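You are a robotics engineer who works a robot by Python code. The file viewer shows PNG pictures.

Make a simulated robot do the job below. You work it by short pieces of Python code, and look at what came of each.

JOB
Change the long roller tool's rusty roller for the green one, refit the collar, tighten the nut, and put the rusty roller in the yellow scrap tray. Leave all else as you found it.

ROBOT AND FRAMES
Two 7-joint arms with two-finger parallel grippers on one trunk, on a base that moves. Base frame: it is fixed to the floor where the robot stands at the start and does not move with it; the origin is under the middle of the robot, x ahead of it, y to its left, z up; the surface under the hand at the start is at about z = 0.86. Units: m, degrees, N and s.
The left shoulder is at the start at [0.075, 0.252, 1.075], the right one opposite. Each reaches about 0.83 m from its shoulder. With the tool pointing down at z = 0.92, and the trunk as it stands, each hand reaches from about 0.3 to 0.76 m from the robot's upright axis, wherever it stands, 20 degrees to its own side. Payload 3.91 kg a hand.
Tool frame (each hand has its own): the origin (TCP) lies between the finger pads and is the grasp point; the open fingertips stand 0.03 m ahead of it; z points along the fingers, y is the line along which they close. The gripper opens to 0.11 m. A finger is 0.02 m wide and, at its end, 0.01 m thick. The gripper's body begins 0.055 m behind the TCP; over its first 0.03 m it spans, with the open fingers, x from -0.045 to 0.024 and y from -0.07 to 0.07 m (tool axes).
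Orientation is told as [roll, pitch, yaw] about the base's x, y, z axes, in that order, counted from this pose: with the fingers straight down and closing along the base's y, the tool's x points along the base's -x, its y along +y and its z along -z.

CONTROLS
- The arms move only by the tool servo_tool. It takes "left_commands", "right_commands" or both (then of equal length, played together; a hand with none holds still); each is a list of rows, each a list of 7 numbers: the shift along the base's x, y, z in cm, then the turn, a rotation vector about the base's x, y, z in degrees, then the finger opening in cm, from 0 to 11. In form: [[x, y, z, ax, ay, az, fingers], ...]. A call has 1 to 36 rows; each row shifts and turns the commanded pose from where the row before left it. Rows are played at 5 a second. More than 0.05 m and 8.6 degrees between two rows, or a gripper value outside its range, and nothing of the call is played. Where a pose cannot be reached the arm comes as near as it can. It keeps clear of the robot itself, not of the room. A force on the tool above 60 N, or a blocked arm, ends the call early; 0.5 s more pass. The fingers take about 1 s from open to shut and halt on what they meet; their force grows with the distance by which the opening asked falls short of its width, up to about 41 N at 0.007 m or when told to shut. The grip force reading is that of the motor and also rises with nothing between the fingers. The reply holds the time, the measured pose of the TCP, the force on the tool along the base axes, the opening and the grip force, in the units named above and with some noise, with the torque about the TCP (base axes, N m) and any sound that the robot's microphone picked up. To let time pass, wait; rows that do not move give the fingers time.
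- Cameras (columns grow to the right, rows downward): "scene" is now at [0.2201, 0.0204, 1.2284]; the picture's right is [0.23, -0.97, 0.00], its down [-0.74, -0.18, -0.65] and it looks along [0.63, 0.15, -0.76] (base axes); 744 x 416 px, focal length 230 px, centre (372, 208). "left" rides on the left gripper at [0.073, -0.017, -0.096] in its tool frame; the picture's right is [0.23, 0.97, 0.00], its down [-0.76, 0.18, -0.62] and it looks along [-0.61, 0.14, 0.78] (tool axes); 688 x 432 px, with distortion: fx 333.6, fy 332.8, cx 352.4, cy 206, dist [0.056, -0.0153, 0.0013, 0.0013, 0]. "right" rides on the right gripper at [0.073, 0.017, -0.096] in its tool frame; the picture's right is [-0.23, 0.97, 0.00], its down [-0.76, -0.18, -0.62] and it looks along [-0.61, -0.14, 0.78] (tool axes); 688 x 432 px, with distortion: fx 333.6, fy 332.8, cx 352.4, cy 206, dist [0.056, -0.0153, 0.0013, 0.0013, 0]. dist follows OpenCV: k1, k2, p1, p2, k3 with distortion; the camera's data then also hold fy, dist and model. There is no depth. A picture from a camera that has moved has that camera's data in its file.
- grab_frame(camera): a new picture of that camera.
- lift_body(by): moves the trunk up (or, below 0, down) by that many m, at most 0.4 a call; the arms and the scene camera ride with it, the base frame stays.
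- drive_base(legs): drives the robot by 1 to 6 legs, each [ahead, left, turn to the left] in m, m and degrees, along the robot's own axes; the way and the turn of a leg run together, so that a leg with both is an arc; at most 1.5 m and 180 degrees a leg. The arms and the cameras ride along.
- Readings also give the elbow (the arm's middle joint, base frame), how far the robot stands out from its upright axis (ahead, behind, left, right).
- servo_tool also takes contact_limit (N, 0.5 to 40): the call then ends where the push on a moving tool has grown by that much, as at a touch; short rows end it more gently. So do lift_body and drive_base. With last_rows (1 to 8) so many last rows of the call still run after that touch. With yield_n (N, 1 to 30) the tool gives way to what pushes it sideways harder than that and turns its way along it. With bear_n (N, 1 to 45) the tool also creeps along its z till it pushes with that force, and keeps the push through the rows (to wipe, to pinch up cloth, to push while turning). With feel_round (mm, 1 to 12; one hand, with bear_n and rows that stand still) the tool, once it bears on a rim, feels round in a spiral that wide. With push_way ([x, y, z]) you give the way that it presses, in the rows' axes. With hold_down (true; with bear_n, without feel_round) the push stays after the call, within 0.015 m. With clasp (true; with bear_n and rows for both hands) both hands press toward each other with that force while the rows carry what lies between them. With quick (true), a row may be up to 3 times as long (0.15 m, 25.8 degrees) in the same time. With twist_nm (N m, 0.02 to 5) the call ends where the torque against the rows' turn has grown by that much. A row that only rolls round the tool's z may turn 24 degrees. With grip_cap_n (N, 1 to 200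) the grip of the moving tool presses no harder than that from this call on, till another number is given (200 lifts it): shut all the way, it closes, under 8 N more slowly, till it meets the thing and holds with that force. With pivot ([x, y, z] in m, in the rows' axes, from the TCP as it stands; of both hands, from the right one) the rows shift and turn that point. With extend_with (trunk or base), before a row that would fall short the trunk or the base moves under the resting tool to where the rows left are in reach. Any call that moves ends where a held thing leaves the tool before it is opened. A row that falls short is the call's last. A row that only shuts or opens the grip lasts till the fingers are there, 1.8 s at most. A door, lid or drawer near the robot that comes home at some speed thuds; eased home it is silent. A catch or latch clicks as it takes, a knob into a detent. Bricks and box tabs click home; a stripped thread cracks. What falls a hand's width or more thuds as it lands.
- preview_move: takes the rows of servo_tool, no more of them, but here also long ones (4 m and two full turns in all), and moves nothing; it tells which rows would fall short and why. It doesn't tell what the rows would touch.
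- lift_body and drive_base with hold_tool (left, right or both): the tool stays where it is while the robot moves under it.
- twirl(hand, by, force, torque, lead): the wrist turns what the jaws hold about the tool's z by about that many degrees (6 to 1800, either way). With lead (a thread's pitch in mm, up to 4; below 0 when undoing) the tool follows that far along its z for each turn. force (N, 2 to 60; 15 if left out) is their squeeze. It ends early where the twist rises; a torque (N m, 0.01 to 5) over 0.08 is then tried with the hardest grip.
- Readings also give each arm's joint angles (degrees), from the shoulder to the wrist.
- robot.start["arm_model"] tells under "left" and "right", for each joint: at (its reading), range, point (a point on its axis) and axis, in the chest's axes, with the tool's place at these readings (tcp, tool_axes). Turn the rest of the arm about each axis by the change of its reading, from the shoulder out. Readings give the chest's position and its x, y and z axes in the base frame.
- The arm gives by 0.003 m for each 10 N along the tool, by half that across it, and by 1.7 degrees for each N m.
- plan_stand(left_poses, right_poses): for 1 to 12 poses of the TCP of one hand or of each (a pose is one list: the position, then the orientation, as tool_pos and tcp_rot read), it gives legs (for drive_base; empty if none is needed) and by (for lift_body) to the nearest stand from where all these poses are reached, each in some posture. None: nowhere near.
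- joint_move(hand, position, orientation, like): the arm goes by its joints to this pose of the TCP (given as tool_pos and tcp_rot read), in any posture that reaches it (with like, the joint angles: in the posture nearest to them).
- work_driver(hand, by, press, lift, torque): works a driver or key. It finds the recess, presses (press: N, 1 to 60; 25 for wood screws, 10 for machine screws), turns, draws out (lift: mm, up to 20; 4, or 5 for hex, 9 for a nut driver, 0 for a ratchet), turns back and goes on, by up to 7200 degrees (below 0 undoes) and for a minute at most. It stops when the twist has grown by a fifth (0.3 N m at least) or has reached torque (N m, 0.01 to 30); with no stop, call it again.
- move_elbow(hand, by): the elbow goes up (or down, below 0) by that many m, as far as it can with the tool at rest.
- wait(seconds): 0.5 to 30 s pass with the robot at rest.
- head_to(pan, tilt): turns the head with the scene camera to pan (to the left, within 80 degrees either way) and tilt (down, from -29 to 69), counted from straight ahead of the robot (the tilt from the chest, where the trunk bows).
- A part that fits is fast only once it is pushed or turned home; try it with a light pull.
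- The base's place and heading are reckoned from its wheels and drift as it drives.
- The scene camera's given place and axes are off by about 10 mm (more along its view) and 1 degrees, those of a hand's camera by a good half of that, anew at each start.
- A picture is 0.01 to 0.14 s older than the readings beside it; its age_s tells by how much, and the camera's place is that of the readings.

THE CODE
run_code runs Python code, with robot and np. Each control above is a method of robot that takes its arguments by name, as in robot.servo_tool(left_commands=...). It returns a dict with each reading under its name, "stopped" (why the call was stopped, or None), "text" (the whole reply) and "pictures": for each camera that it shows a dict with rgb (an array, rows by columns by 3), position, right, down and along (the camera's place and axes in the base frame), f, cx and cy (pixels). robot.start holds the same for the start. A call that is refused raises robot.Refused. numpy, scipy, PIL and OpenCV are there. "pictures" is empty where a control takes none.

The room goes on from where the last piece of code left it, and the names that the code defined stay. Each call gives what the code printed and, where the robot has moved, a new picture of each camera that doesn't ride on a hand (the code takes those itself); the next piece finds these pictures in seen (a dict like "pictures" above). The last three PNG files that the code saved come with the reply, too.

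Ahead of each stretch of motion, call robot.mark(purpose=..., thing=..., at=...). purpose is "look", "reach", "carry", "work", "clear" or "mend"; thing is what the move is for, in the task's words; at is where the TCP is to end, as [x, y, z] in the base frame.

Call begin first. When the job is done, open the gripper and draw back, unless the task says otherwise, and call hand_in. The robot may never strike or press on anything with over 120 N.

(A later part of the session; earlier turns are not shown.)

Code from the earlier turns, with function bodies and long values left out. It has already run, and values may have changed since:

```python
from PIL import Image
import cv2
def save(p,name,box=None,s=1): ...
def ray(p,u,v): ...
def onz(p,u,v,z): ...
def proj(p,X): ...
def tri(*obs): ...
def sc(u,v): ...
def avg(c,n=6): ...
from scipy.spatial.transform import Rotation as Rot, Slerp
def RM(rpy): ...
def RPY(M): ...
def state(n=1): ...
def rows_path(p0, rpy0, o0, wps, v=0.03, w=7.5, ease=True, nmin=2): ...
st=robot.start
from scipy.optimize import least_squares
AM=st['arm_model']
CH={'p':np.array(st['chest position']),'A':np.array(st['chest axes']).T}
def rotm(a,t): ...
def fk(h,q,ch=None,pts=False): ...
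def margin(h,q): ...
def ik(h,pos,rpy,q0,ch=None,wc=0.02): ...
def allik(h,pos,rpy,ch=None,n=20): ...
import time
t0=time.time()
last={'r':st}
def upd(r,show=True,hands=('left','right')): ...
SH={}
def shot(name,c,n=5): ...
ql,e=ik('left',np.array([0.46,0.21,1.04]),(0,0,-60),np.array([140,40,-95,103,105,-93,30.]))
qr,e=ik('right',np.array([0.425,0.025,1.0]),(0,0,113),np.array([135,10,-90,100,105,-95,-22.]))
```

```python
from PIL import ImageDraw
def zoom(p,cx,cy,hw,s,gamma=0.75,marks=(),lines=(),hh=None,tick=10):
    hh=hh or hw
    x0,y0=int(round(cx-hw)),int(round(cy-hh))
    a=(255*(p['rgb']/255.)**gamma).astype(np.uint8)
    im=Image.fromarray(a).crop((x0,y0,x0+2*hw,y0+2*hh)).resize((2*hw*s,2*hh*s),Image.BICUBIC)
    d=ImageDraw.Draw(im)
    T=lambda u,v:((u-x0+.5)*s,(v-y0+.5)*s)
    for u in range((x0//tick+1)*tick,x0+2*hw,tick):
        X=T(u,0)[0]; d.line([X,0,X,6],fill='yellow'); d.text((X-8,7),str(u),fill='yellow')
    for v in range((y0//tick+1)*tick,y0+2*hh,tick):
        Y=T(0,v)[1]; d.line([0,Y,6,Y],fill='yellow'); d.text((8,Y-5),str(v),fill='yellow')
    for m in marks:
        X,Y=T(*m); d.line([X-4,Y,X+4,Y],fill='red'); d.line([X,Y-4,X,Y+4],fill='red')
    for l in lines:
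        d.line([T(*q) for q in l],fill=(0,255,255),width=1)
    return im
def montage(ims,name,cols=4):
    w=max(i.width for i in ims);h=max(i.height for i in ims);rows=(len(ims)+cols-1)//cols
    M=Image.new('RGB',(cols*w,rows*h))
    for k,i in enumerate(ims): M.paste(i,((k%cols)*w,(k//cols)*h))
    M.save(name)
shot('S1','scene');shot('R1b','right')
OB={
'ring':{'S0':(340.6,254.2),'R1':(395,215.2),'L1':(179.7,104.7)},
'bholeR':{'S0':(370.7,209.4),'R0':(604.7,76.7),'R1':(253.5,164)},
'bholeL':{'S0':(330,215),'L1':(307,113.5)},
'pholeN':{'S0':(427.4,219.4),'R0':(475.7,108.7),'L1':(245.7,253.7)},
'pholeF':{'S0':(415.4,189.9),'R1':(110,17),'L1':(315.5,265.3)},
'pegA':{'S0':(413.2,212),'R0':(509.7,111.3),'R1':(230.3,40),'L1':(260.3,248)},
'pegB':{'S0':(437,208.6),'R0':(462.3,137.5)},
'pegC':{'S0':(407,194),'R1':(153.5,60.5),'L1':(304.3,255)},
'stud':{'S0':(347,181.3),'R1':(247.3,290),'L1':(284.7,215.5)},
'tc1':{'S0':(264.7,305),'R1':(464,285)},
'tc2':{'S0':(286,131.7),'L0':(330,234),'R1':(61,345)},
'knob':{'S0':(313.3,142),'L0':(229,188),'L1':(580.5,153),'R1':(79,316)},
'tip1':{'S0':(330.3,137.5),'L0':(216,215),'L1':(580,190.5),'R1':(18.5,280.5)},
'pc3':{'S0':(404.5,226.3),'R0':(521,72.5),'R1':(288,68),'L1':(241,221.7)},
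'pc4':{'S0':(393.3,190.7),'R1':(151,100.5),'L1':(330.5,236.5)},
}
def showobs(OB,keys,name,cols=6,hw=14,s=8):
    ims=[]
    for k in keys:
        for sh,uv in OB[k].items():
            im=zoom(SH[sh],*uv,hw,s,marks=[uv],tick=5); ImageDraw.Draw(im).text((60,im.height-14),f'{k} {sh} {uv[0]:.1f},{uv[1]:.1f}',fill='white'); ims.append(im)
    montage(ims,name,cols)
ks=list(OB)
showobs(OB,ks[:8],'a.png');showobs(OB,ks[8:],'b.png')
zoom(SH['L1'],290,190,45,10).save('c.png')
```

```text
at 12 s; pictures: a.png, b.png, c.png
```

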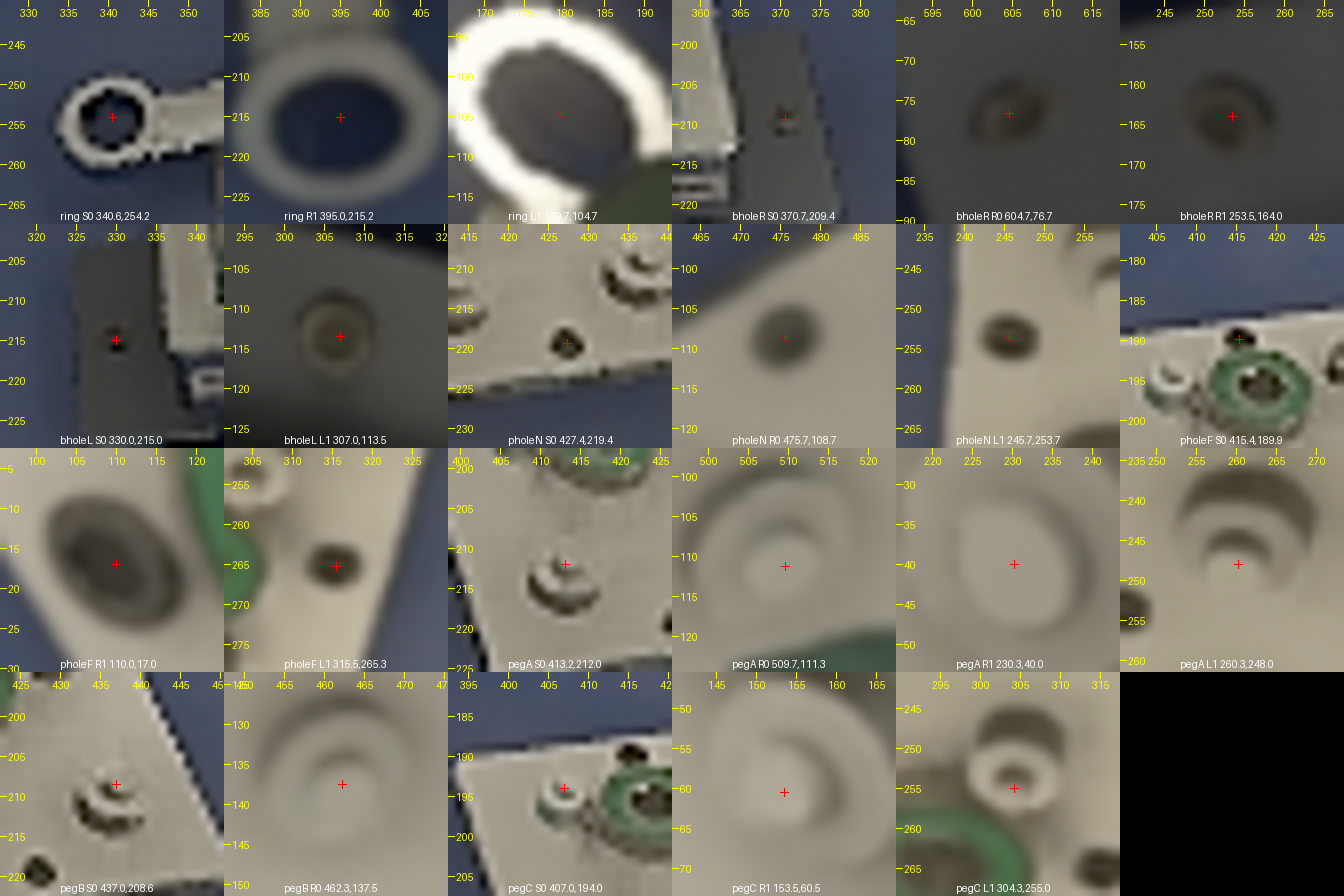

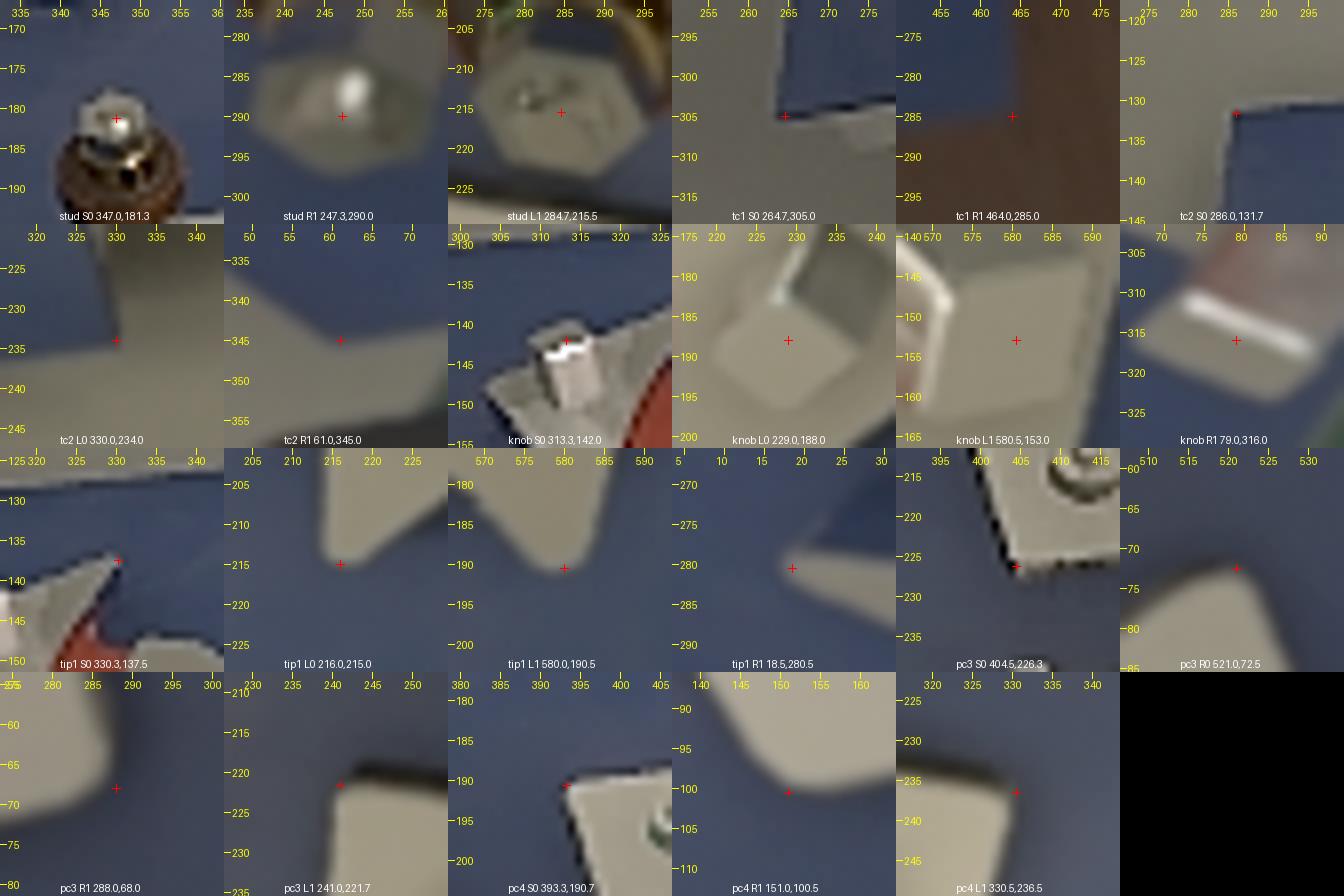

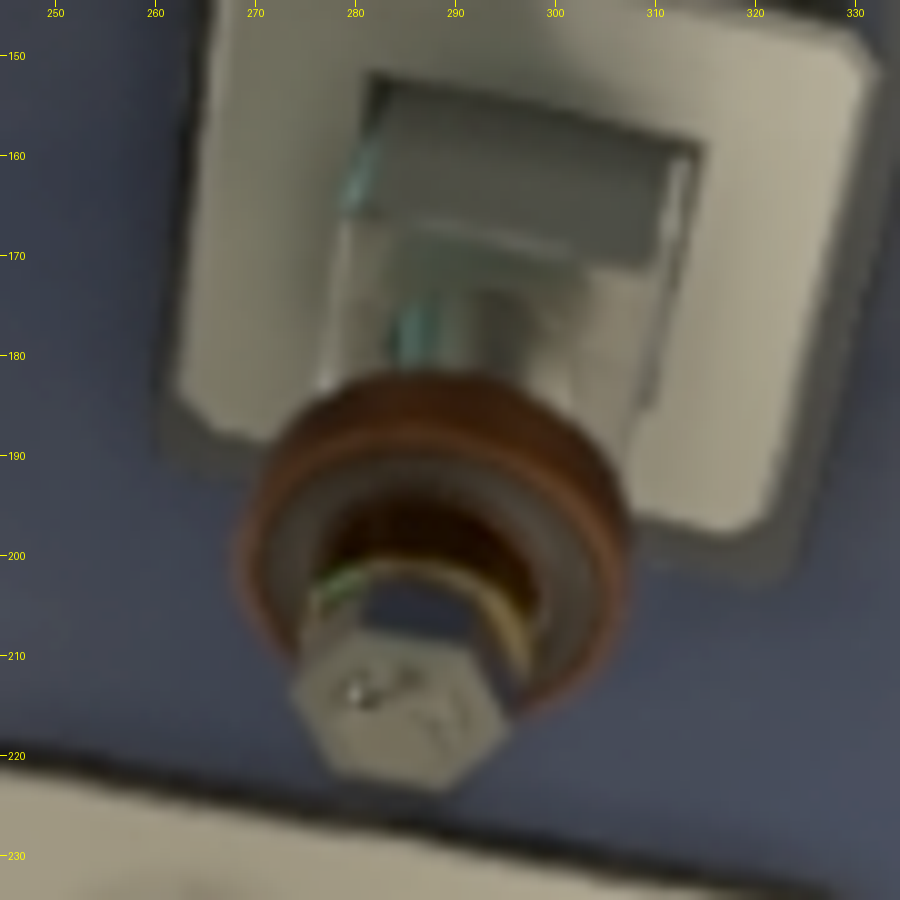

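```python
OB['ring']={'S0':(340.1,254.5),'R1':(394.7,215.6),'L1':(179.3,105.3)}
OB['nuttop']={'S0':(346.7,180.8),'R1':(247.2,289.8),'L1':(284.5,215.6)}; OB.pop('stud',None)
OB['tc1']={'S0':(263.6,305.6),'R1':(465,285.3)}
OB['tc2']={'S0':(285.5,131.3),'L0':(330.8,234.7),'R1':(60,346)}
OB['knob']={'S0':(312.5,141.8),'L0':(228.5,189.3),'L1':(579.3,152.8),'R1':(77.7,317)}
OB['tip1']={'S0':(330.3,137.2),'L0':(215.5,215.3),'L1':(579.7,190.8),'R1':(17,279.3)}
OB['pc3']={'S0':(404.7,226.3),'R0':(521,72.5),'R1':(285.7,67.7),'L1':(241.3,221.9)}
OB['pc4']={'S0':(393.5,190.7),'R1':(151,99.6),'L1':(329.3,236.7)}
OB['pegA'].update({'R1':(230.0,39.5),'L1':(260,248.7),'R0':(509.5,110.8)})
OB['pegC'].update({'R1':(152,59.7),'L1':(304.1,256.3),'S0':(407.3,193.2)})
OB['pholeN'].update({'R0':(475.4,108.5),'L1':(245.7,253.8)}); OB['pholeF'].update({'R1':(109.8,16.8),'L1':(315.1,265.3)})
OB['bholeR'].update({'R1':(253.2,164)}); OB['bholeL'].update({'L1':(306.4,113.7)})
CAL={c:np.zeros(6) for c in ['scene','left','right']}
def cor(p,cal=None):
    x=(cal or CAL)[p['cam']]; A=np.stack([p['right'],p['down'],p['along']],1)
    U,_,Vt=np.linalg.svd(A);A=U@Vt
    q=dict(p); q['position']=p['position']+A@x[:3]; B=A@Rot.from_rotvec(x[3:]).as_matrix()
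    q['right'],q['down'],q['along']=B.T; return q
TOOLOB=[]  # (shot, hand, point in tool, uv, sigma px)
PT={}
def BA(verbose=True):
    ks=[k for k in OB if len(OB[k])>=2]; cams=list(CAL)
    shots=sorted({s for k in ks for s in OB[k]}|{t[0] for t in TOOLOB})
    X0=np.array([tri(*[(cor(SH[s]),*uv) for s,uv in OB[k].items()])[0] for k in ks])
    x0=np.r_[np.concatenate([CAL[c] for c in cams]),X0.ravel(),np.zeros(6*len(shots))]
    n=18+3*len(ks)
    def f(x,det=False):
        cal={c:x[6*i:6*i+6] for i,c in enumerate(cams)}; X=x[18:n].reshape(-1,3); res=[];D={}
        for j,s in enumerate(shots):
            dx=x[n+6*j:n+6*j+6]; c=SH[s]['cam']
            q=cor(SH[s],{c:cal[c]+dx})
            idx=[i for i,k in enumerate(ks) if s in OB[k]]
            if idx:
                e=proj(q,X[idx])-np.array([OB[ks[i]][s] for i in idx]); res.append(e.ravel()/0.5)
                for i,ee in zip(idx,e): D[(ks[i],s)]=ee
            for m,(s2,h,pt,uv,sg) in enumerate(TOOLOB):
                if s2==s:
                    e=proj(cor(SH[s],cal),SH[s][h+'_pos']+RM(SH[s][h+'_rpy'])@np.array(pt))[0]-uv; res.append(e/sg); D[('tool%d'%m,s)]=e
            res.append(dx/np.r_[[0.0004]*3,[np.radians(0.1)]*3])
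        for c in cams:
            k=1 if c=='scene' else .55
            res.append(cal[c]/np.r_[[0.008*k,0.008*k,0.012*k],[np.radians(0.8*k)]*3])
        return D if det else np.concatenate(res)
    s=least_squares(f,x0,x_scale=0.001,loss='soft_l1',f_scale=2)
    C=np.sqrt(np.diag(np.linalg.inv(s.jac.T@s.jac)))
    for i,c in enumerate(cams):
        CAL[c]=s.x[6*i:6*i+6]; print(c,(CAL[c][:3]*1000).round(1),np.degrees(CAL[c][3:]).round(2),'+-',(C[6*i:6*i+3]*1000).round(1),np.degrees(C[6*i+3:6*i+6]).round(2))
    D=f(s.x,True)
    for i,k in enumerate(ks):
        PT[k]=s.x[18+3*i:21+3*i]
        if verbose: print(k,PT[k],(C[18+3*i:21+3*i]*1000).round(1),{sh:round(float(np.linalg.norm(D[(k,sh)])),1) for sh in OB[k]})
    for k in D:
        if k[0].startswith('tool') and verbose: print(k,D[k].round(1))
    print('cost',s.cost)
BA()
def fingerlines(p,h=None,op=None):
    h=h or p['cam']; o=(op or p[h+'_open'])/2; M=RM(p[h+'_rpy']); Ls=[]
    for sg in (1,-1):
        for poly in ([(-.01,o,0),(-.01,o,.03),(.01,o,.03),(.01,o,0)],[(.01,o,.03),(.01,o+.01,.03),(.01,o+.01,0.0)]):
            Ls.append(proj(cor(p),np.array([p[h+'_pos']+M@np.array([x,sg*y,z]) for x,y,z in poly])))
    return Ls
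ims=[]
for s_,c in [('L1',(205,135)),('L1',(485,195)),('R1',(215,210)),('R1',(525,150))]:
    ims.append(zoom(SH[s_],*c,45,6,gamma=0.55,lines=fingerlines(SH[s_])))
montage(ims,'a.png',2)
```

```text
scene [ 1.7  6.7 -6. ] [-1.   -0.53 -0.39] +- [2.6 3.6 3.7] [0.34 0.34 0.24]
left [-2.1  3.2 -5.5] [-0.06  0.08  0.21] +- [2.  2.8 3.3] [0.27 0.28 0.2 ]
right [-1.9 -2.   5.8] [ 0.85  0.38 -0.14] +- [1.5 2.8 3.2] [0.34 0.26 0.23]
ring [0.3759 0.1126 0.8859] [0.9 0.9 4.1] {'S0': 0.5, 'R1': 0.2, 'L1': 0.1}
bholeR [0.488  0.0894 0.8782] [1.1 1.3 4.4] {'S0': 0.2, 'R0': 0.2, 'R1': 0.2}
bholeL [0.4567 0.1628 0.8767] [1.  1.1 4.3] {'S0': 0.2, 'L1': 0.1}
pholeN [ 0.4943 -0.0212  0.8724] [1.1 0.8 4.3] {'S0': 0.2, 'R0': 0.1, 'L1': 0.0}
pholeF [0.5672 0.0107 0.8728] [1.2 1.  4.3] {'S0': 0.2, 'R1': 0.1, 'L1': 0.0}
pegA [0.4993 0.007  0.8827] [1.  0.8 4.2] {'S0': 0.7, 'R0': 0.4, 'R1': 0.3, 'L1': 0.5}
pegB [ 0.5188 -0.0363  0.8807] [2.1 1.1 5. ] {'S0': 0.2, 'R0': 0.1}
pegC [0.5433 0.0262 0.8835] [1.1 0.9 4.2] {'S0': 0.1, 'R1': 0.0, 'L1': 0.0}
tc1 [0.2761 0.203  0.8677] [1.3 1.8 4.5] {'S0': 0.4, 'R1': 0.3}
tc2 [0.7152 0.3964 0.8657] [3.  2.  5.1] {'S0': 0.1, 'L0': 0.1, 'R1': 0.1}
knob [0.6435 0.2762 0.8983] [1.9 1.3 4.5] {'S0': 0.2, 'L0': 0.3, 'L1': 0.1, 'R1': 0.1}
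tip1 [0.7012 0.2555 0.878 ] [2.1 1.4 4.6] {'S0': 0.3, 'L0': 0.4, 'L1': 0.2, 'R1': 0.2}
pc3 [0.4691 0.0192 0.872 ] [0.9 0.8 4.2] {'S0': 0.5, 'R0': 0.1, 'R1': 0.4, 'L1': 0.3}
pc4 [0.5549 0.0567 0.8709] [1.1 1.  4.2] {'S0': 0.3, 'R1': 0.1, 'L1': 0.3}
nuttop [0.4724 0.127  0.9605] [1.1 1.  4. ] {'S0': 0.4, 'R1': 0.1, 'L1': 0.1}
cost 11.520441125370024
at 12 s; pictures: a.png
```

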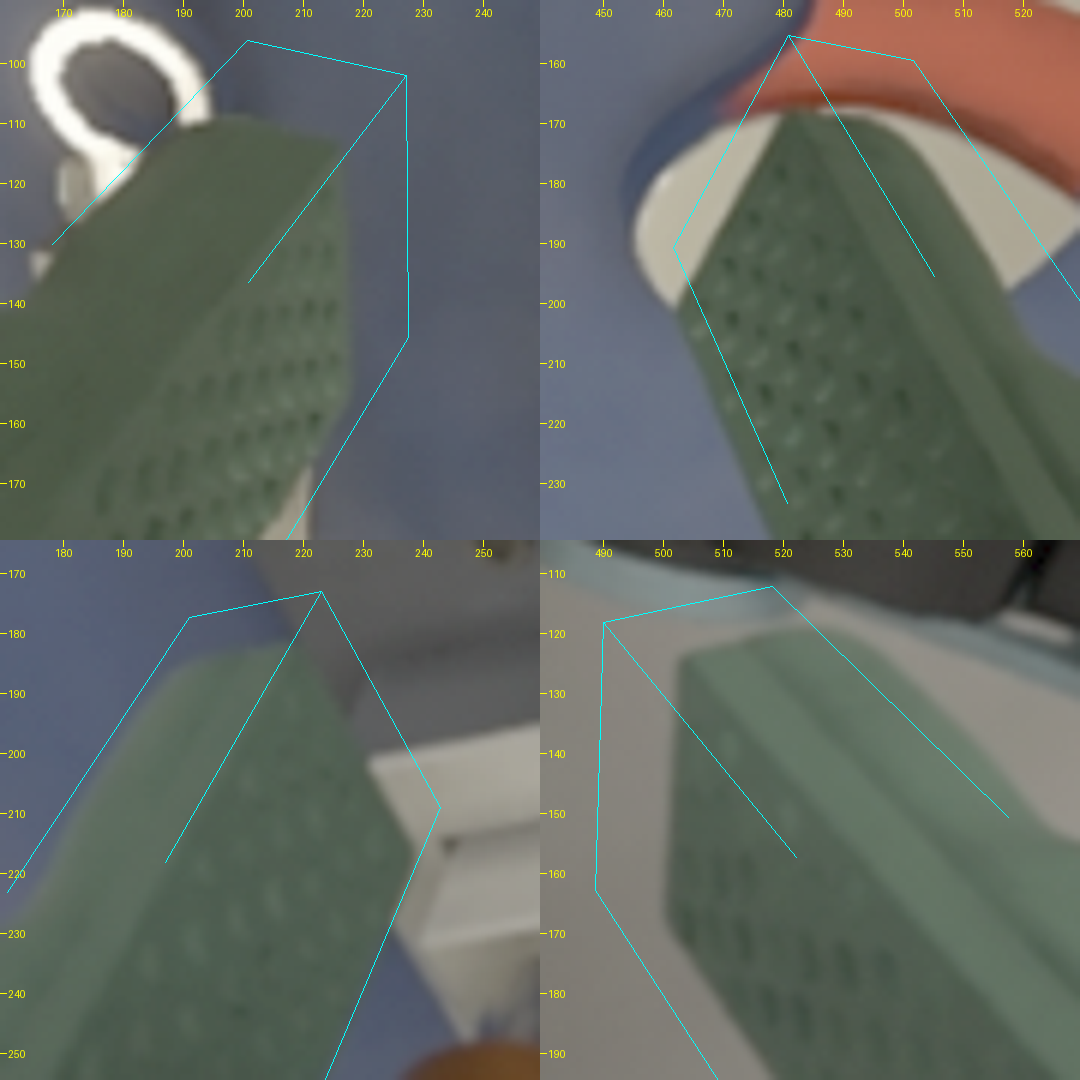

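```python
TOOLOB[:]=[('L1','left',(.01,-.055,.03),(217,112.5),1.2),('L1','left',(-.01,-.055,.03),(218,157),1.2),('L1','left',(.01,.055,.03),(480.5,167.7),1.2),('L1','left',(-.01,.055,.03),(462,201.5),1.2),
('R1','right',(.01,-.055,.03),(219,181.5),1.2),('R1','right',(-.01,-.055,.03),(239,217),1.2),('R1','right',(.01,.055,.03),(502.5,123.3),1.2),('R1','right',(-.01,.055,.03),(500,168),1.2)]
BA()
ims=[]
for s_,c in [('L1',(205,135)),('L1',(485,195)),('R1',(215,210)),('R1',(525,150))]:
    ims.append(zoom(SH[s_],*c,45,5,gamma=0.55,lines=fingerlines(SH[s_])))
ims.append(zoom(SH['S1'],285,150,45,5,lines=fingerlines(SH['S1'],'left')))
ims.append(zoom(SH['S1'],410,210,45,5,lines=fingerlines(SH['S1'],'right')))
montage(ims,'a.png',3)
def ortho(p,c,z,hx,hy,ang=0,res=0.0002,gamma=0.7,grid=0.01):
    # top view on plane z; picture up = direction ang, right = ang-90
    a=np.radians(ang); up=np.array([np.cos(a),np.sin(a),0]); rt=np.array([np.sin(a),-np.cos(a),0])
    xs=np.arange(-hx,hx,res); ys=np.arange(hy,-hy,-res); XX,YY=np.meshgrid(xs,ys)
    W=np.array([c[0],c[1],z])+XX.reshape(-1,1)*rt+YY.reshape(-1,1)*up
    q=cor(p); X=W-q['position']; zz=X@q['along']; x=X@q['right']/zz; y=X@q['down']/zz
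    if 'dist' in q:
        k1,k2,p1,p2,_=q['dist']; r2=x*x+y*y; g=1+k1*r2+k2*r2*r2
        x,y=x*g+2*p1*x*y+p2*(r2+2*x*x),y*g+p1*(r2+2*y*y)+2*p2*x*y
    u=(q['f']*x+q['cx']).reshape(XX.shape).astype(np.float32); v=(q.get('fy',q['f'])*y+q['cy']).reshape(XX.shape).astype(np.float32)
    im=Image.fromarray(cv2.remap((255*(p['rgb']/255.)**gamma).astype(np.uint8),u,v,cv2.INTER_CUBIC)); d=ImageDraw.Draw(im)
    for g in np.arange(-round(hx/grid),round(hx/grid)+1)*grid:
        X=(g+hx)/res; d.line([X,0,X,8],fill='yellow'); d.text((X-6,9),'%d'%round(g*1000),fill='yellow')
    for g in np.arange(-round(hy/grid),round(hy/grid)+1)*grid:
        Y=(hy-g)/res; d.line([0,Y,8,Y],fill='yellow'); d.text((10,Y-5),'%d'%round(g*1000),fill='yellow')
    X,Y=hx/res,hy/res; d.line([X-5,Y,X+5,Y],fill='red'); d.line([X,Y-5,X,Y+5],fill='red')
    return im
TA=23.6; U=np.array([np.cos(np.radians(TA)),np.sin(np.radians(TA)),0]); V=np.array([U[1],-U[0],0])
c=PT['ring']+V*0.08
montage([ortho(SH[s_],c,PT['ring'][2],0.11,0.022,TA,res=0.00016) for s_ in ['R1','R0','S0','L1']],'b.png',1)
```

```text
scene [ 0.4  9.2 -0.1] [-1.26 -0.47 -0.48] +- [2.3 2.3 1.9] [0.3 0.3 0.2]
left [ 0.1 -2.6  0.3] [-0.11  0.01  0.05] +- [0.7 0.6 0.6] [0.19 0.21 0.14]
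right [-3.5 -5.2 12.6] [ 1.05  0.56 -0.02] +- [0.6 0.6 0.5] [0.21 0.2  0.14]
ring [0.3766 0.1137 0.8778] [0.5 0.6 1. ] {'S0': 0.5, 'R1': 0.2, 'L1': 0.1}
bholeR [0.4889 0.0905 0.87  ] [0.8 1.2 1.8] {'S0': 0.2, 'R0': 0.3, 'R1': 0.2}
bholeL [0.4574 0.1641 0.8683] [0.7 0.8 1.6] {'S0': 0.2, 'L1': 0.1}
pholeN [ 0.4953 -0.0205  0.864 ] [0.7 0.7 1.3] {'S0': 0.2, 'R0': 0.1, 'L1': 0.0}
pholeF [0.5682 0.0117 0.8644] [0.9 0.8 1.4] {'S0': 0.2, 'R1': 0.0, 'L1': 0.0}
pegA [0.5002 0.008  0.8744] [0.6 0.7 1.2] {'S0': 0.7, 'R0': 0.1, 'R1': 0.1, 'L1': 0.5}
pegB [ 0.52   -0.0356  0.872 ] [1.8 1.  2.9] {'S0': 0.3, 'R0': 0.1}
pegC [0.5443 0.0272 0.8752] [0.7 0.7 1.2] {'S0': 0.0, 'R1': 0.0, 'L1': 0.0}
tc1 [0.2764 0.2045 0.8591] [1.  1.6 1.9] {'S0': 0.4, 'R1': 0.3}
tc2 [0.7171 0.3989 0.855 ] [2.3 1.5 2.1] {'S0': 0.1, 'L0': 0.0, 'R1': 0.0}
knob [0.6447 0.2778 0.8888] [1.3 0.9 1.4] {'S0': 0.2, 'L0': 0.6, 'L1': 0.2, 'R1': 0.2}
tip1 [0.7026 0.257  0.8683] [1.6 1.1 1.5] {'S0': 0.3, 'L0': 0.5, 'L1': 0.2, 'R1': 0.3}
pc3 [0.4699 0.0202 0.8638] [0.5 0.6 1.2] {'S0': 0.5, 'R0': 0.3, 'R1': 0.4, 'L1': 0.3}
pc4 [0.5559 0.0577 0.8624] [0.8 0.8 1.2] {'S0': 0.3, 'R1': 0.1, 'L1': 0.3}
nuttop [0.4734 0.1284 0.9522] [0.5 0.6 0.7] {'S0': 0.5, 'R1': 0.1, 'L1': 0.1}
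('tool0', 'L1') [-0.3 -0.4]
('tool1', 'L1') [-0.  -0.4]
('tool2', 'L1') [ 0.9 -0.7]
('tool3', 'L1') [-0.5  1.3]
('tool4', 'R1') [ 0.  -0.9]
('tool5', 'R1') [1.  0.8]
('tool6', 'R1') [-0.9 -0.5]
('tool7', 'R1') [-0.9  1.4]
cost 19.123468683312137
at 12 s; pictures: a.png, b.png
```

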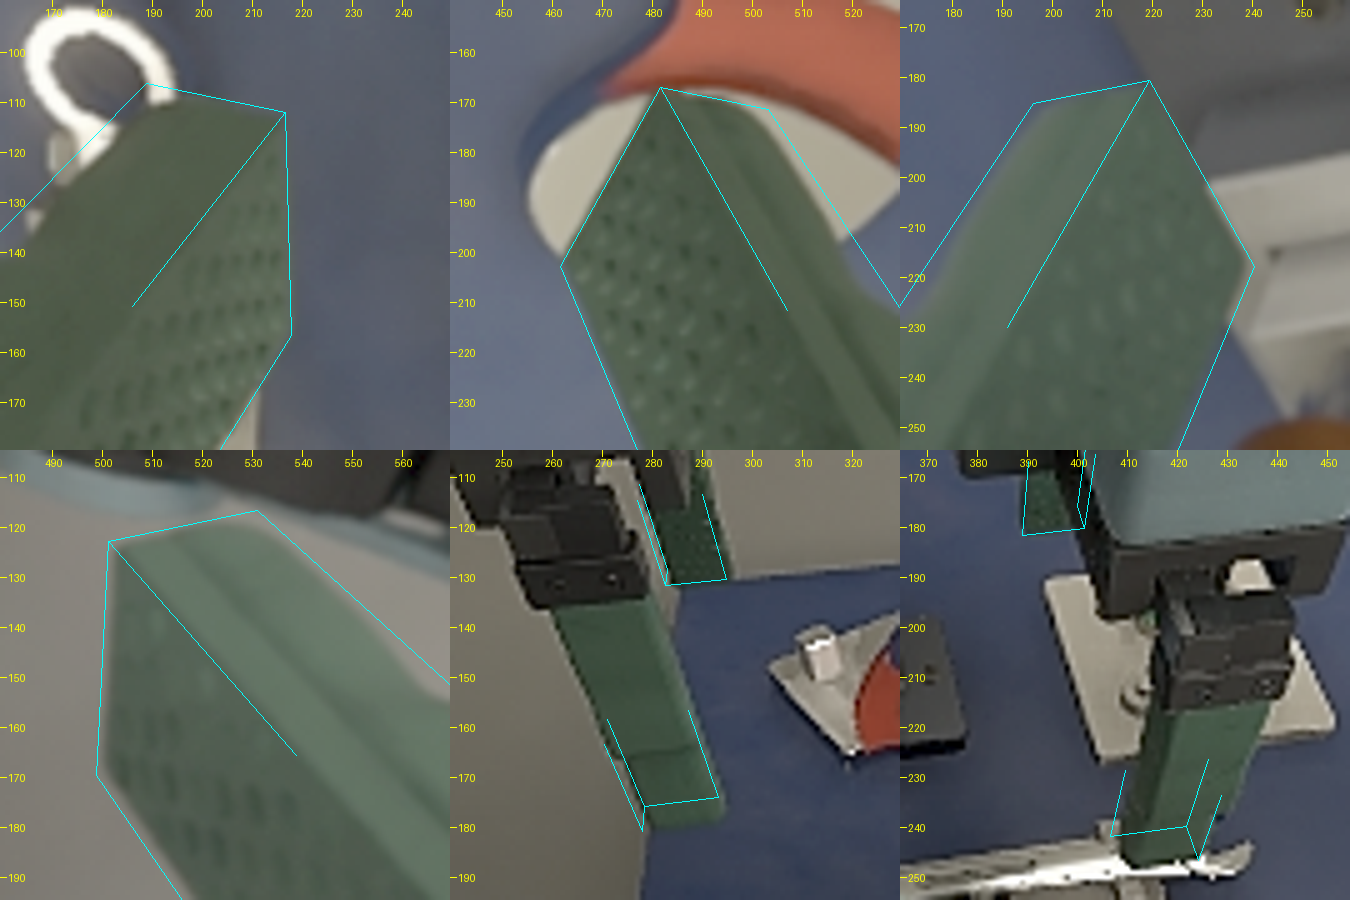

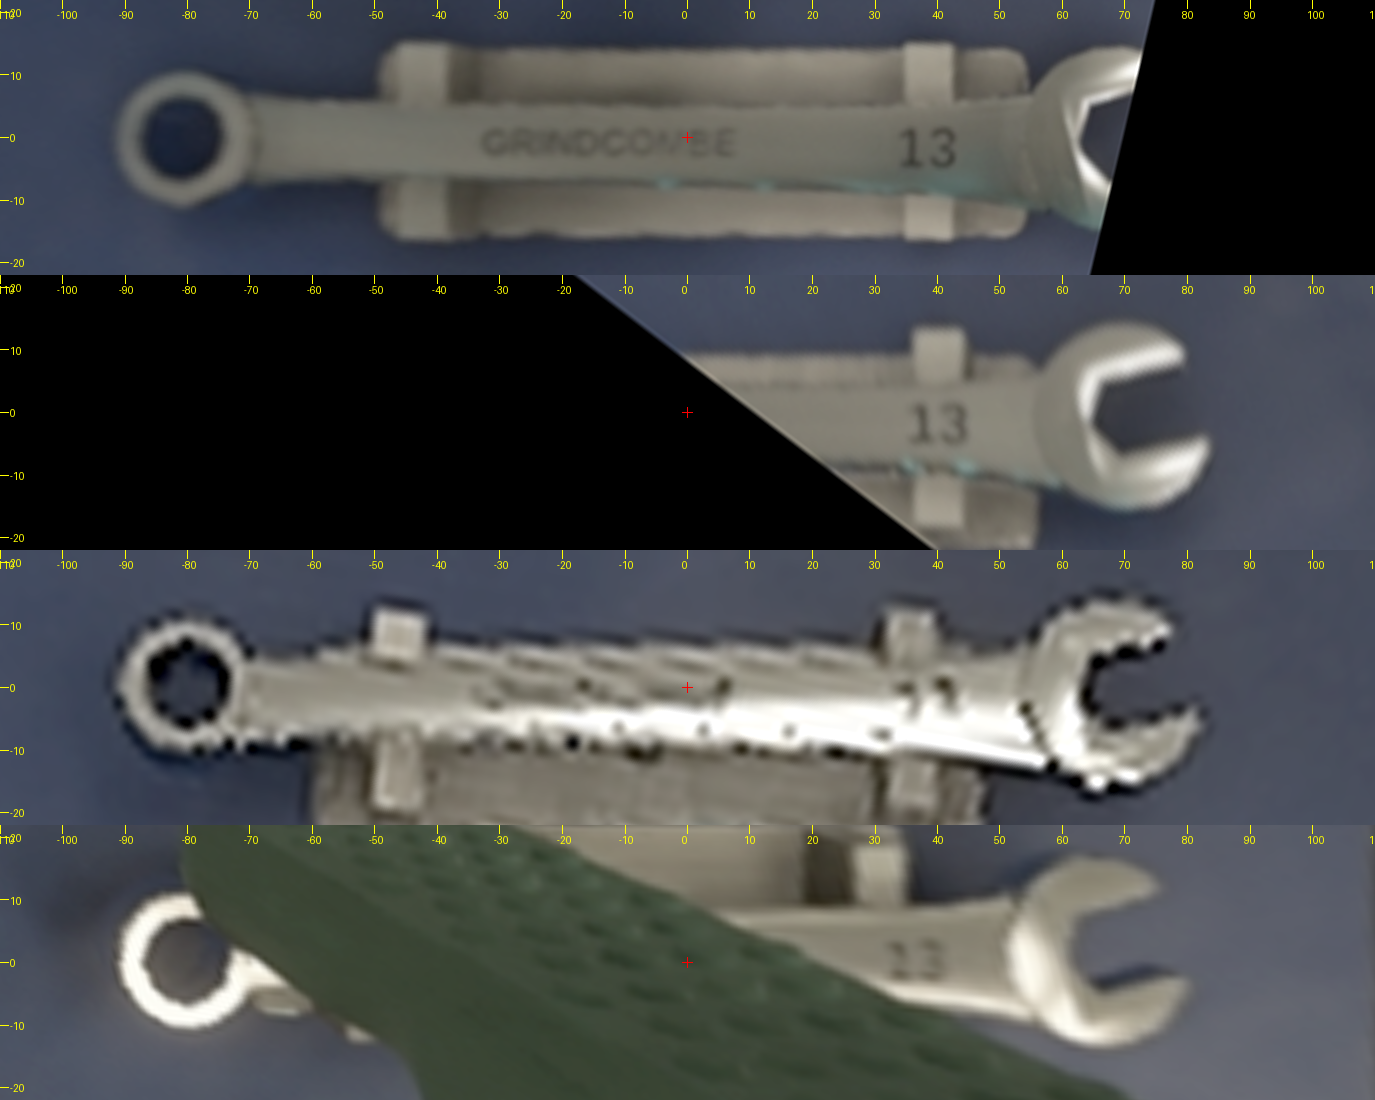

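```python
def circ(c,r,z,n=40,a0=0):
    a=np.radians(a0)+np.linspace(0,2*np.pi,n+1); return np.stack([c[0]+r*np.cos(a),c[1]+r*np.sin(a),np.full(n+1,z)],1)
N=PT['nuttop'].copy()
q=cor(SH['L1'])
cs=np.array([onz(q,*uv,N[2]) for uv in [(280.3,207.5),(291,209),(295.5,217),(288.5,224),(278,222.3),(273.5,214)]])
d=cs-cs.mean(0); print(np.linalg.norm(d,axis=1),np.degrees(np.arctan2(d[:,1],d[:,0]))%60)
def stack(N,ha,hn=0.0068,hc=0.010,hr=0.008,rc=0.008,rr=0.014):
    z=N[2]
    return [circ(N,0.0075,z,6,ha),circ(N,0.0075,z-hn,6,ha),circ(N,rc,z-hn),circ(N,rc,z-hn-hc),circ(N,rr,z-hn-hc),circ(N,rr,z-hn-hc-hr)]
shot('L1h','left',16);shot('R1h','right',16)
ims=[]
for s_,c in [('L1',(287,203)),('R1',(253,273))]:
    ims.append(zoom(SH[s_+'h'],*c,28,10,gamma=0.55))
    ims.append(zoom(SH[s_],*c,28,10,gamma=0.55,lines=[proj(cor(SH[s_]),l) for l in stack(N,20)]))
montage(ims,'a.png',2)
montage([ortho(SH[s_],N,N[2],0.015,0.015,0,res=0.00006,grid=0.005) for s_ in ['L1h','R1h']]+[ortho(SH[s_],PT['ring'],PT['ring'][2],0.015,0.015,TA,res=0.00006,grid=0.005) for s_ in ['L1h','R1h']],'b.png',2)
```

```text
[0.0075 0.0079 0.0075 0.0079 0.008  0.0075] [22.5174 27.1207 29.0352 21.6414 26.7409 25.85  ]
at 12 s; pictures: a.png, b.png
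```

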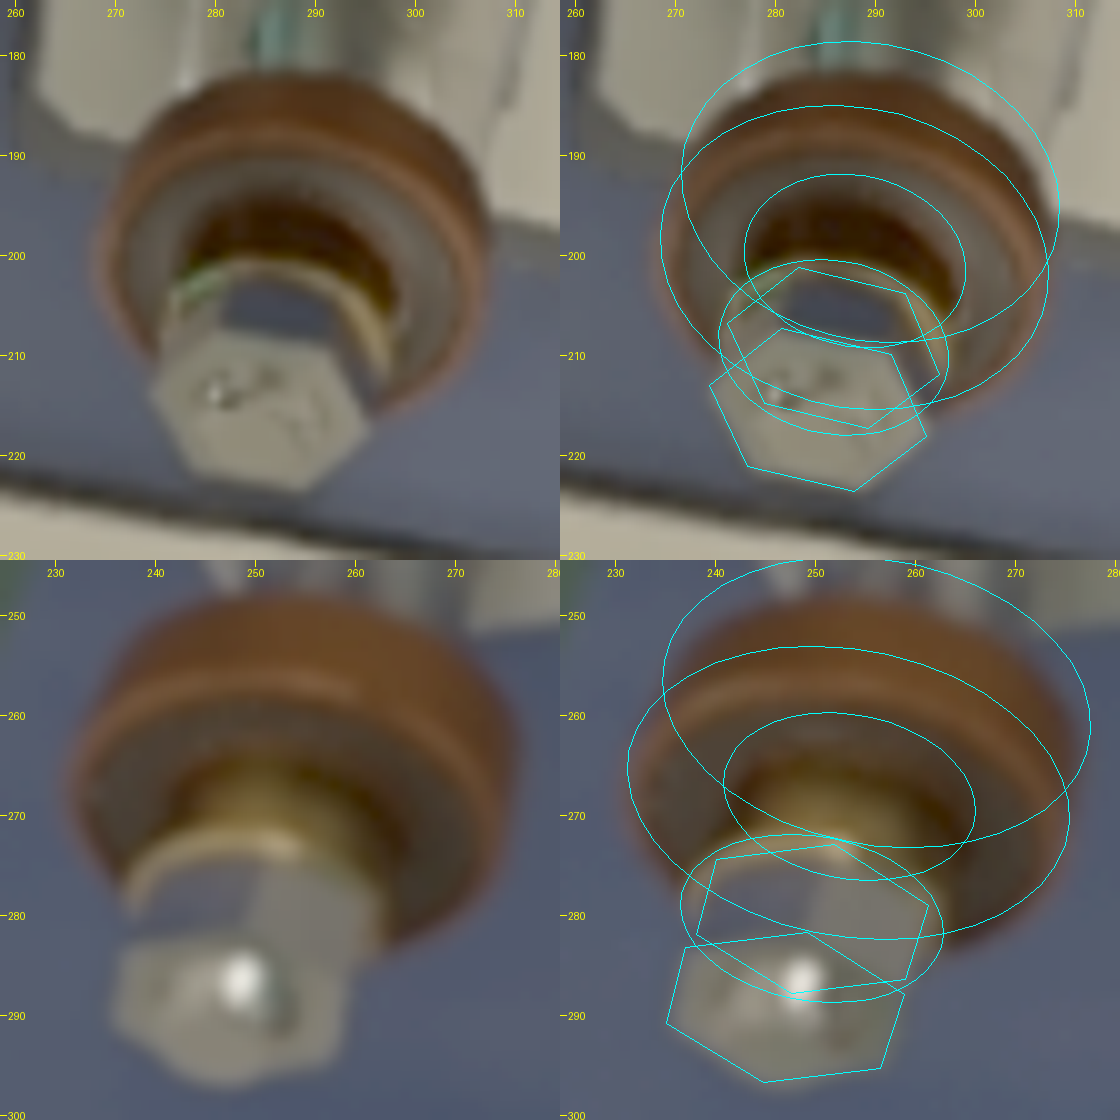

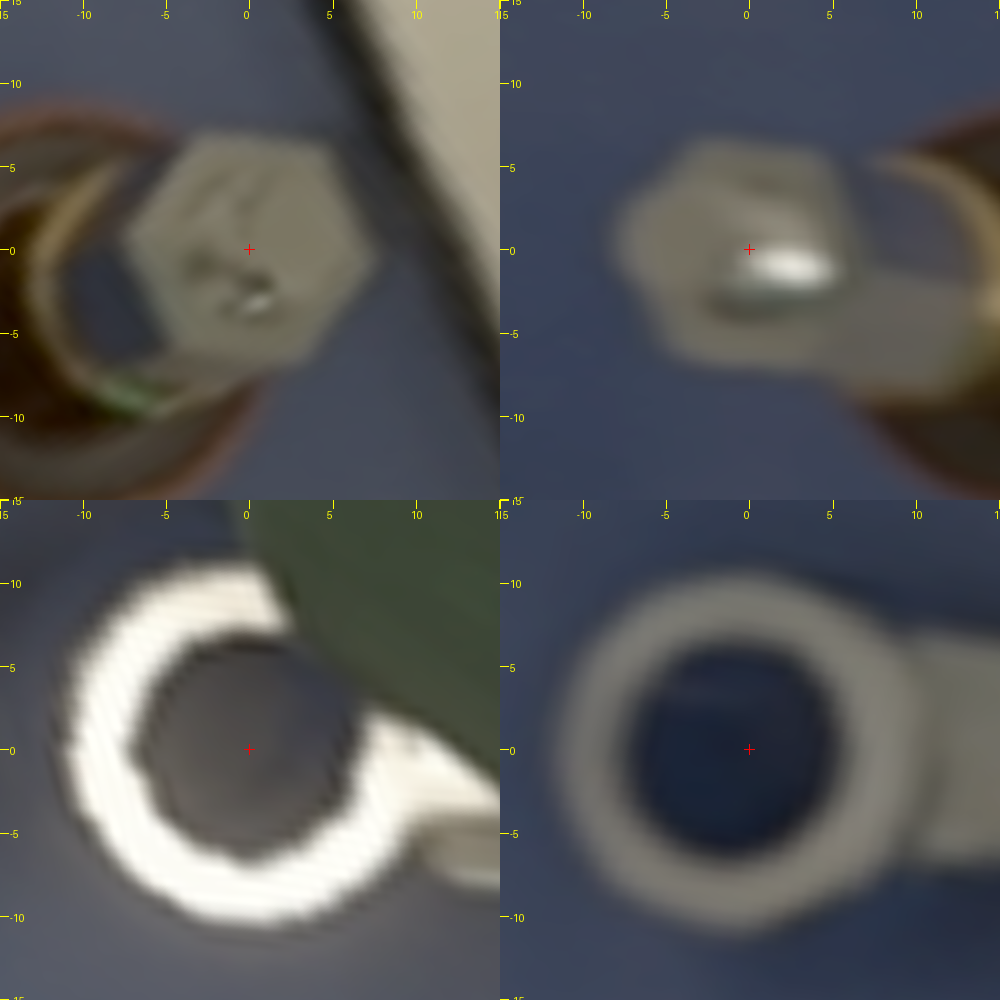

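```python
CMD={'right':[np.array([0.425,0.025,1.0]),np.array([0,0,113.]),0.11],'left':[np.array([0.465,0.215,1.035]),np.array([0,0,-65.]),0.11]}
def brief(r,h):
    extra=[l for l in r['text'].split('\n') if not l.startswith(('left_','right_','clock','trunk','robot x','stands','chest','head pan'))]
    print(h,'t',r['clock'],'pos',r[h+'_tool_pos'],'rot',r[h+'_tcp_rot'],'F',r[h+'_contact_force'],'T',r[h+'_torque'],'open',r[h+'_opening'],'grip',r[h+'_grip_force'],'stopped',r['stopped'],extra)
def sync(h):
    r=last['r']; CMD[h][0]=np.array(r[h+'_tool_pos'],float); CMD[h][1]=np.array(r[h+'_tcp_rot'],float)
def mk(h,wps,v=0.03,w=7.5,ease=True,nmin=2):
    p,e,o=CMD[h]; W=[]
    for a in wps:
        p=p if a[0] is None else np.array(a[0],float)
        e=e if a[1] is None else (np.array([0,0,a[1]],float) if np.isscalar(a[1]) else np.array(a[1],float))
        o=o if a[2] is None else a[2]; W.append((p,e,o))
    return rows_path(*CMD[h],W,v=v,w=w,ease=ease,nmin=nmin),[p,e,o]
def go(h,*wps,v=0.03,w=7.5,ease=True,nmin=2,hold=0,**kw):
    rows,end=mk(h,wps,v,w,ease,nmin); rows+= [[0,0,0,0,0,0,rows[-1][6]]]*hold
    r=upd(robot.servo_tool(**{h+'_commands':rows},**kw),False); CMD[h]=end
    brief(r,h)
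    if r['stopped']: sync(h)
    else: print('   err mm',((np.array(r[h+'_tool_pos'])-end[0])*1000).round(1))
    return r
def grip(h,o,n=1,**kw):
    r=upd(robot.servo_tool(**{h+'_commands':[[0,0,0,0,0,0,o*100]]*n},**kw),False); CMD[h][2]=o; brief(r,h); return r
def prev(h,*wps,**k):
    rows,_=mk(h,wps,**k); print(len(rows),robot.preview_move(**{h+'_commands':rows})['text'])
G=PT['ring']+V*0.085; G[2]=0.897; print(G)
robot.mark(purpose='reach',thing='spanner',at=list(map(float,G)))
go('right',([G[0],G[1],0.93],113.5,0.032),(G,113.5,0.032),v=0.018)
shot('R2','right');shot('L2','left')
save(SH['R2'],'r.png',s=2)
montage([ortho(SH[s_],G,0.876,0.11,0.03,TA,res=0.00016) for s_ in ['R2','L2']],'b.png',1)
```

```text
[0.4106 0.0358 0.897 ]
right t 13.6 pos [0.4108, 0.0358, 0.898] rot [0.1, 0.0, 113.6] F [0.2, -0.1, -0.7] T [0.02, 0.01, -0.01] open 0.0315 grip 0.2 stopped None ["right joints allow a turn about the tool's z of: [210.0, -150.0]"]
   err mm [ 0.2 -0.   1. ]
at 14 s; pictures: scene, r.png, b.png
```

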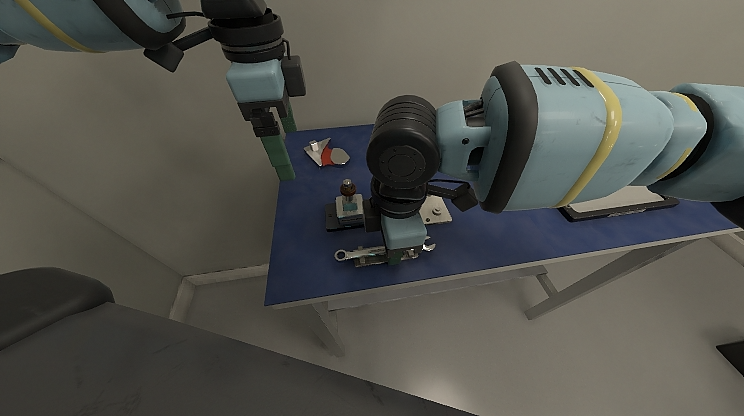

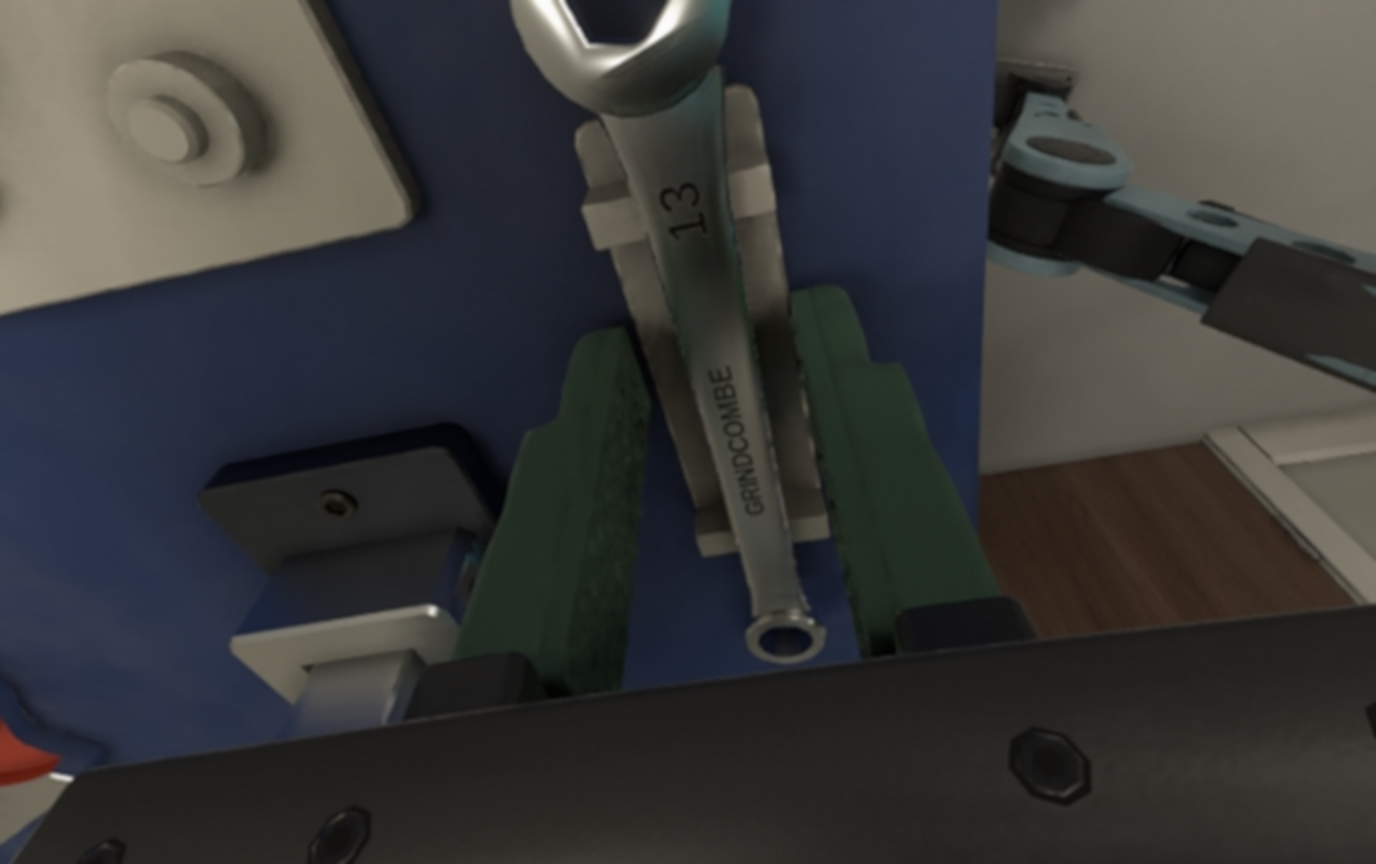

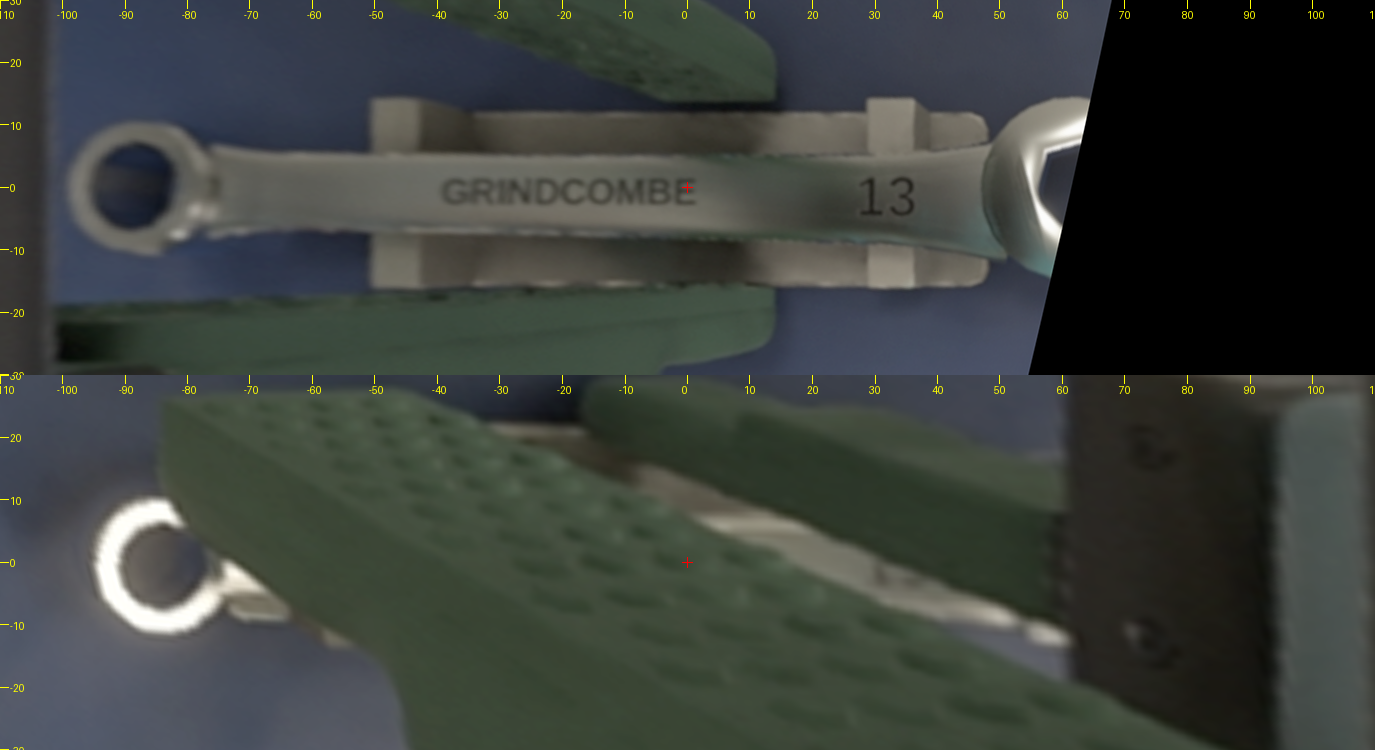

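```python
grip('right',0.0)
shot('R3','right');shot('L3','left')
GRASP=(np.array(last['r']['right_tool_pos']),np.array(last['r']['right_tcp_rot']))
def hd(y): return np.array([np.cos(np.radians(y)),np.sin(np.radians(y)),0])
if 0.008<last['r']['right_opening']<0.016:
    T=N-0.085*hd(85); T[2]=0.988
    robot.mark(purpose='carry',thing='spanner',at=list(map(float,T)))
    go('right',([G[0],G[1],0.93],113.5,0),([G[0]+0.005,G[1],0.995],105,0),([T[0]-0.008,T[1],0.998],87,0),(T,85,0),v=0.02,w=5)
    shot('R4','right',8);shot('L4','left',8)
    save(SH['R4'],'r.png',s=2);save(SH['L4'],'l.png',s=2)
montage([ortho(SH[s_],G,0.876,0.11,0.02,TA,res=0.00016) for s_ in ['R2','R3']],'b.png',1)
```

```text
right t 14.2 pos [0.4107, 0.0359, 0.8981] rot [0.2, 0.0, 113.8] F [0.2, 0.8, -0.2] T [0.02, -0.04, 0.04] open 0.0132 grip 40.3 stopped None ["right joints allow a turn about the tool's z of: [210.0, -150.0]"]
right t 17.1 pos [0.467, 0.0429, 0.9893] rot [0.0, 0.0, 84.9] F [0.3, -0.4, -1.1] T [0.01, 0.02, 0.04] open 0.0132 grip 41.6 stopped None ["right joints allow a turn about the tool's z of: [190.0, -170.0]"]
   err mm [ 1.  -0.8  1.3]
at 17 s; pictures: scene, r.png, l.png, b.png
```

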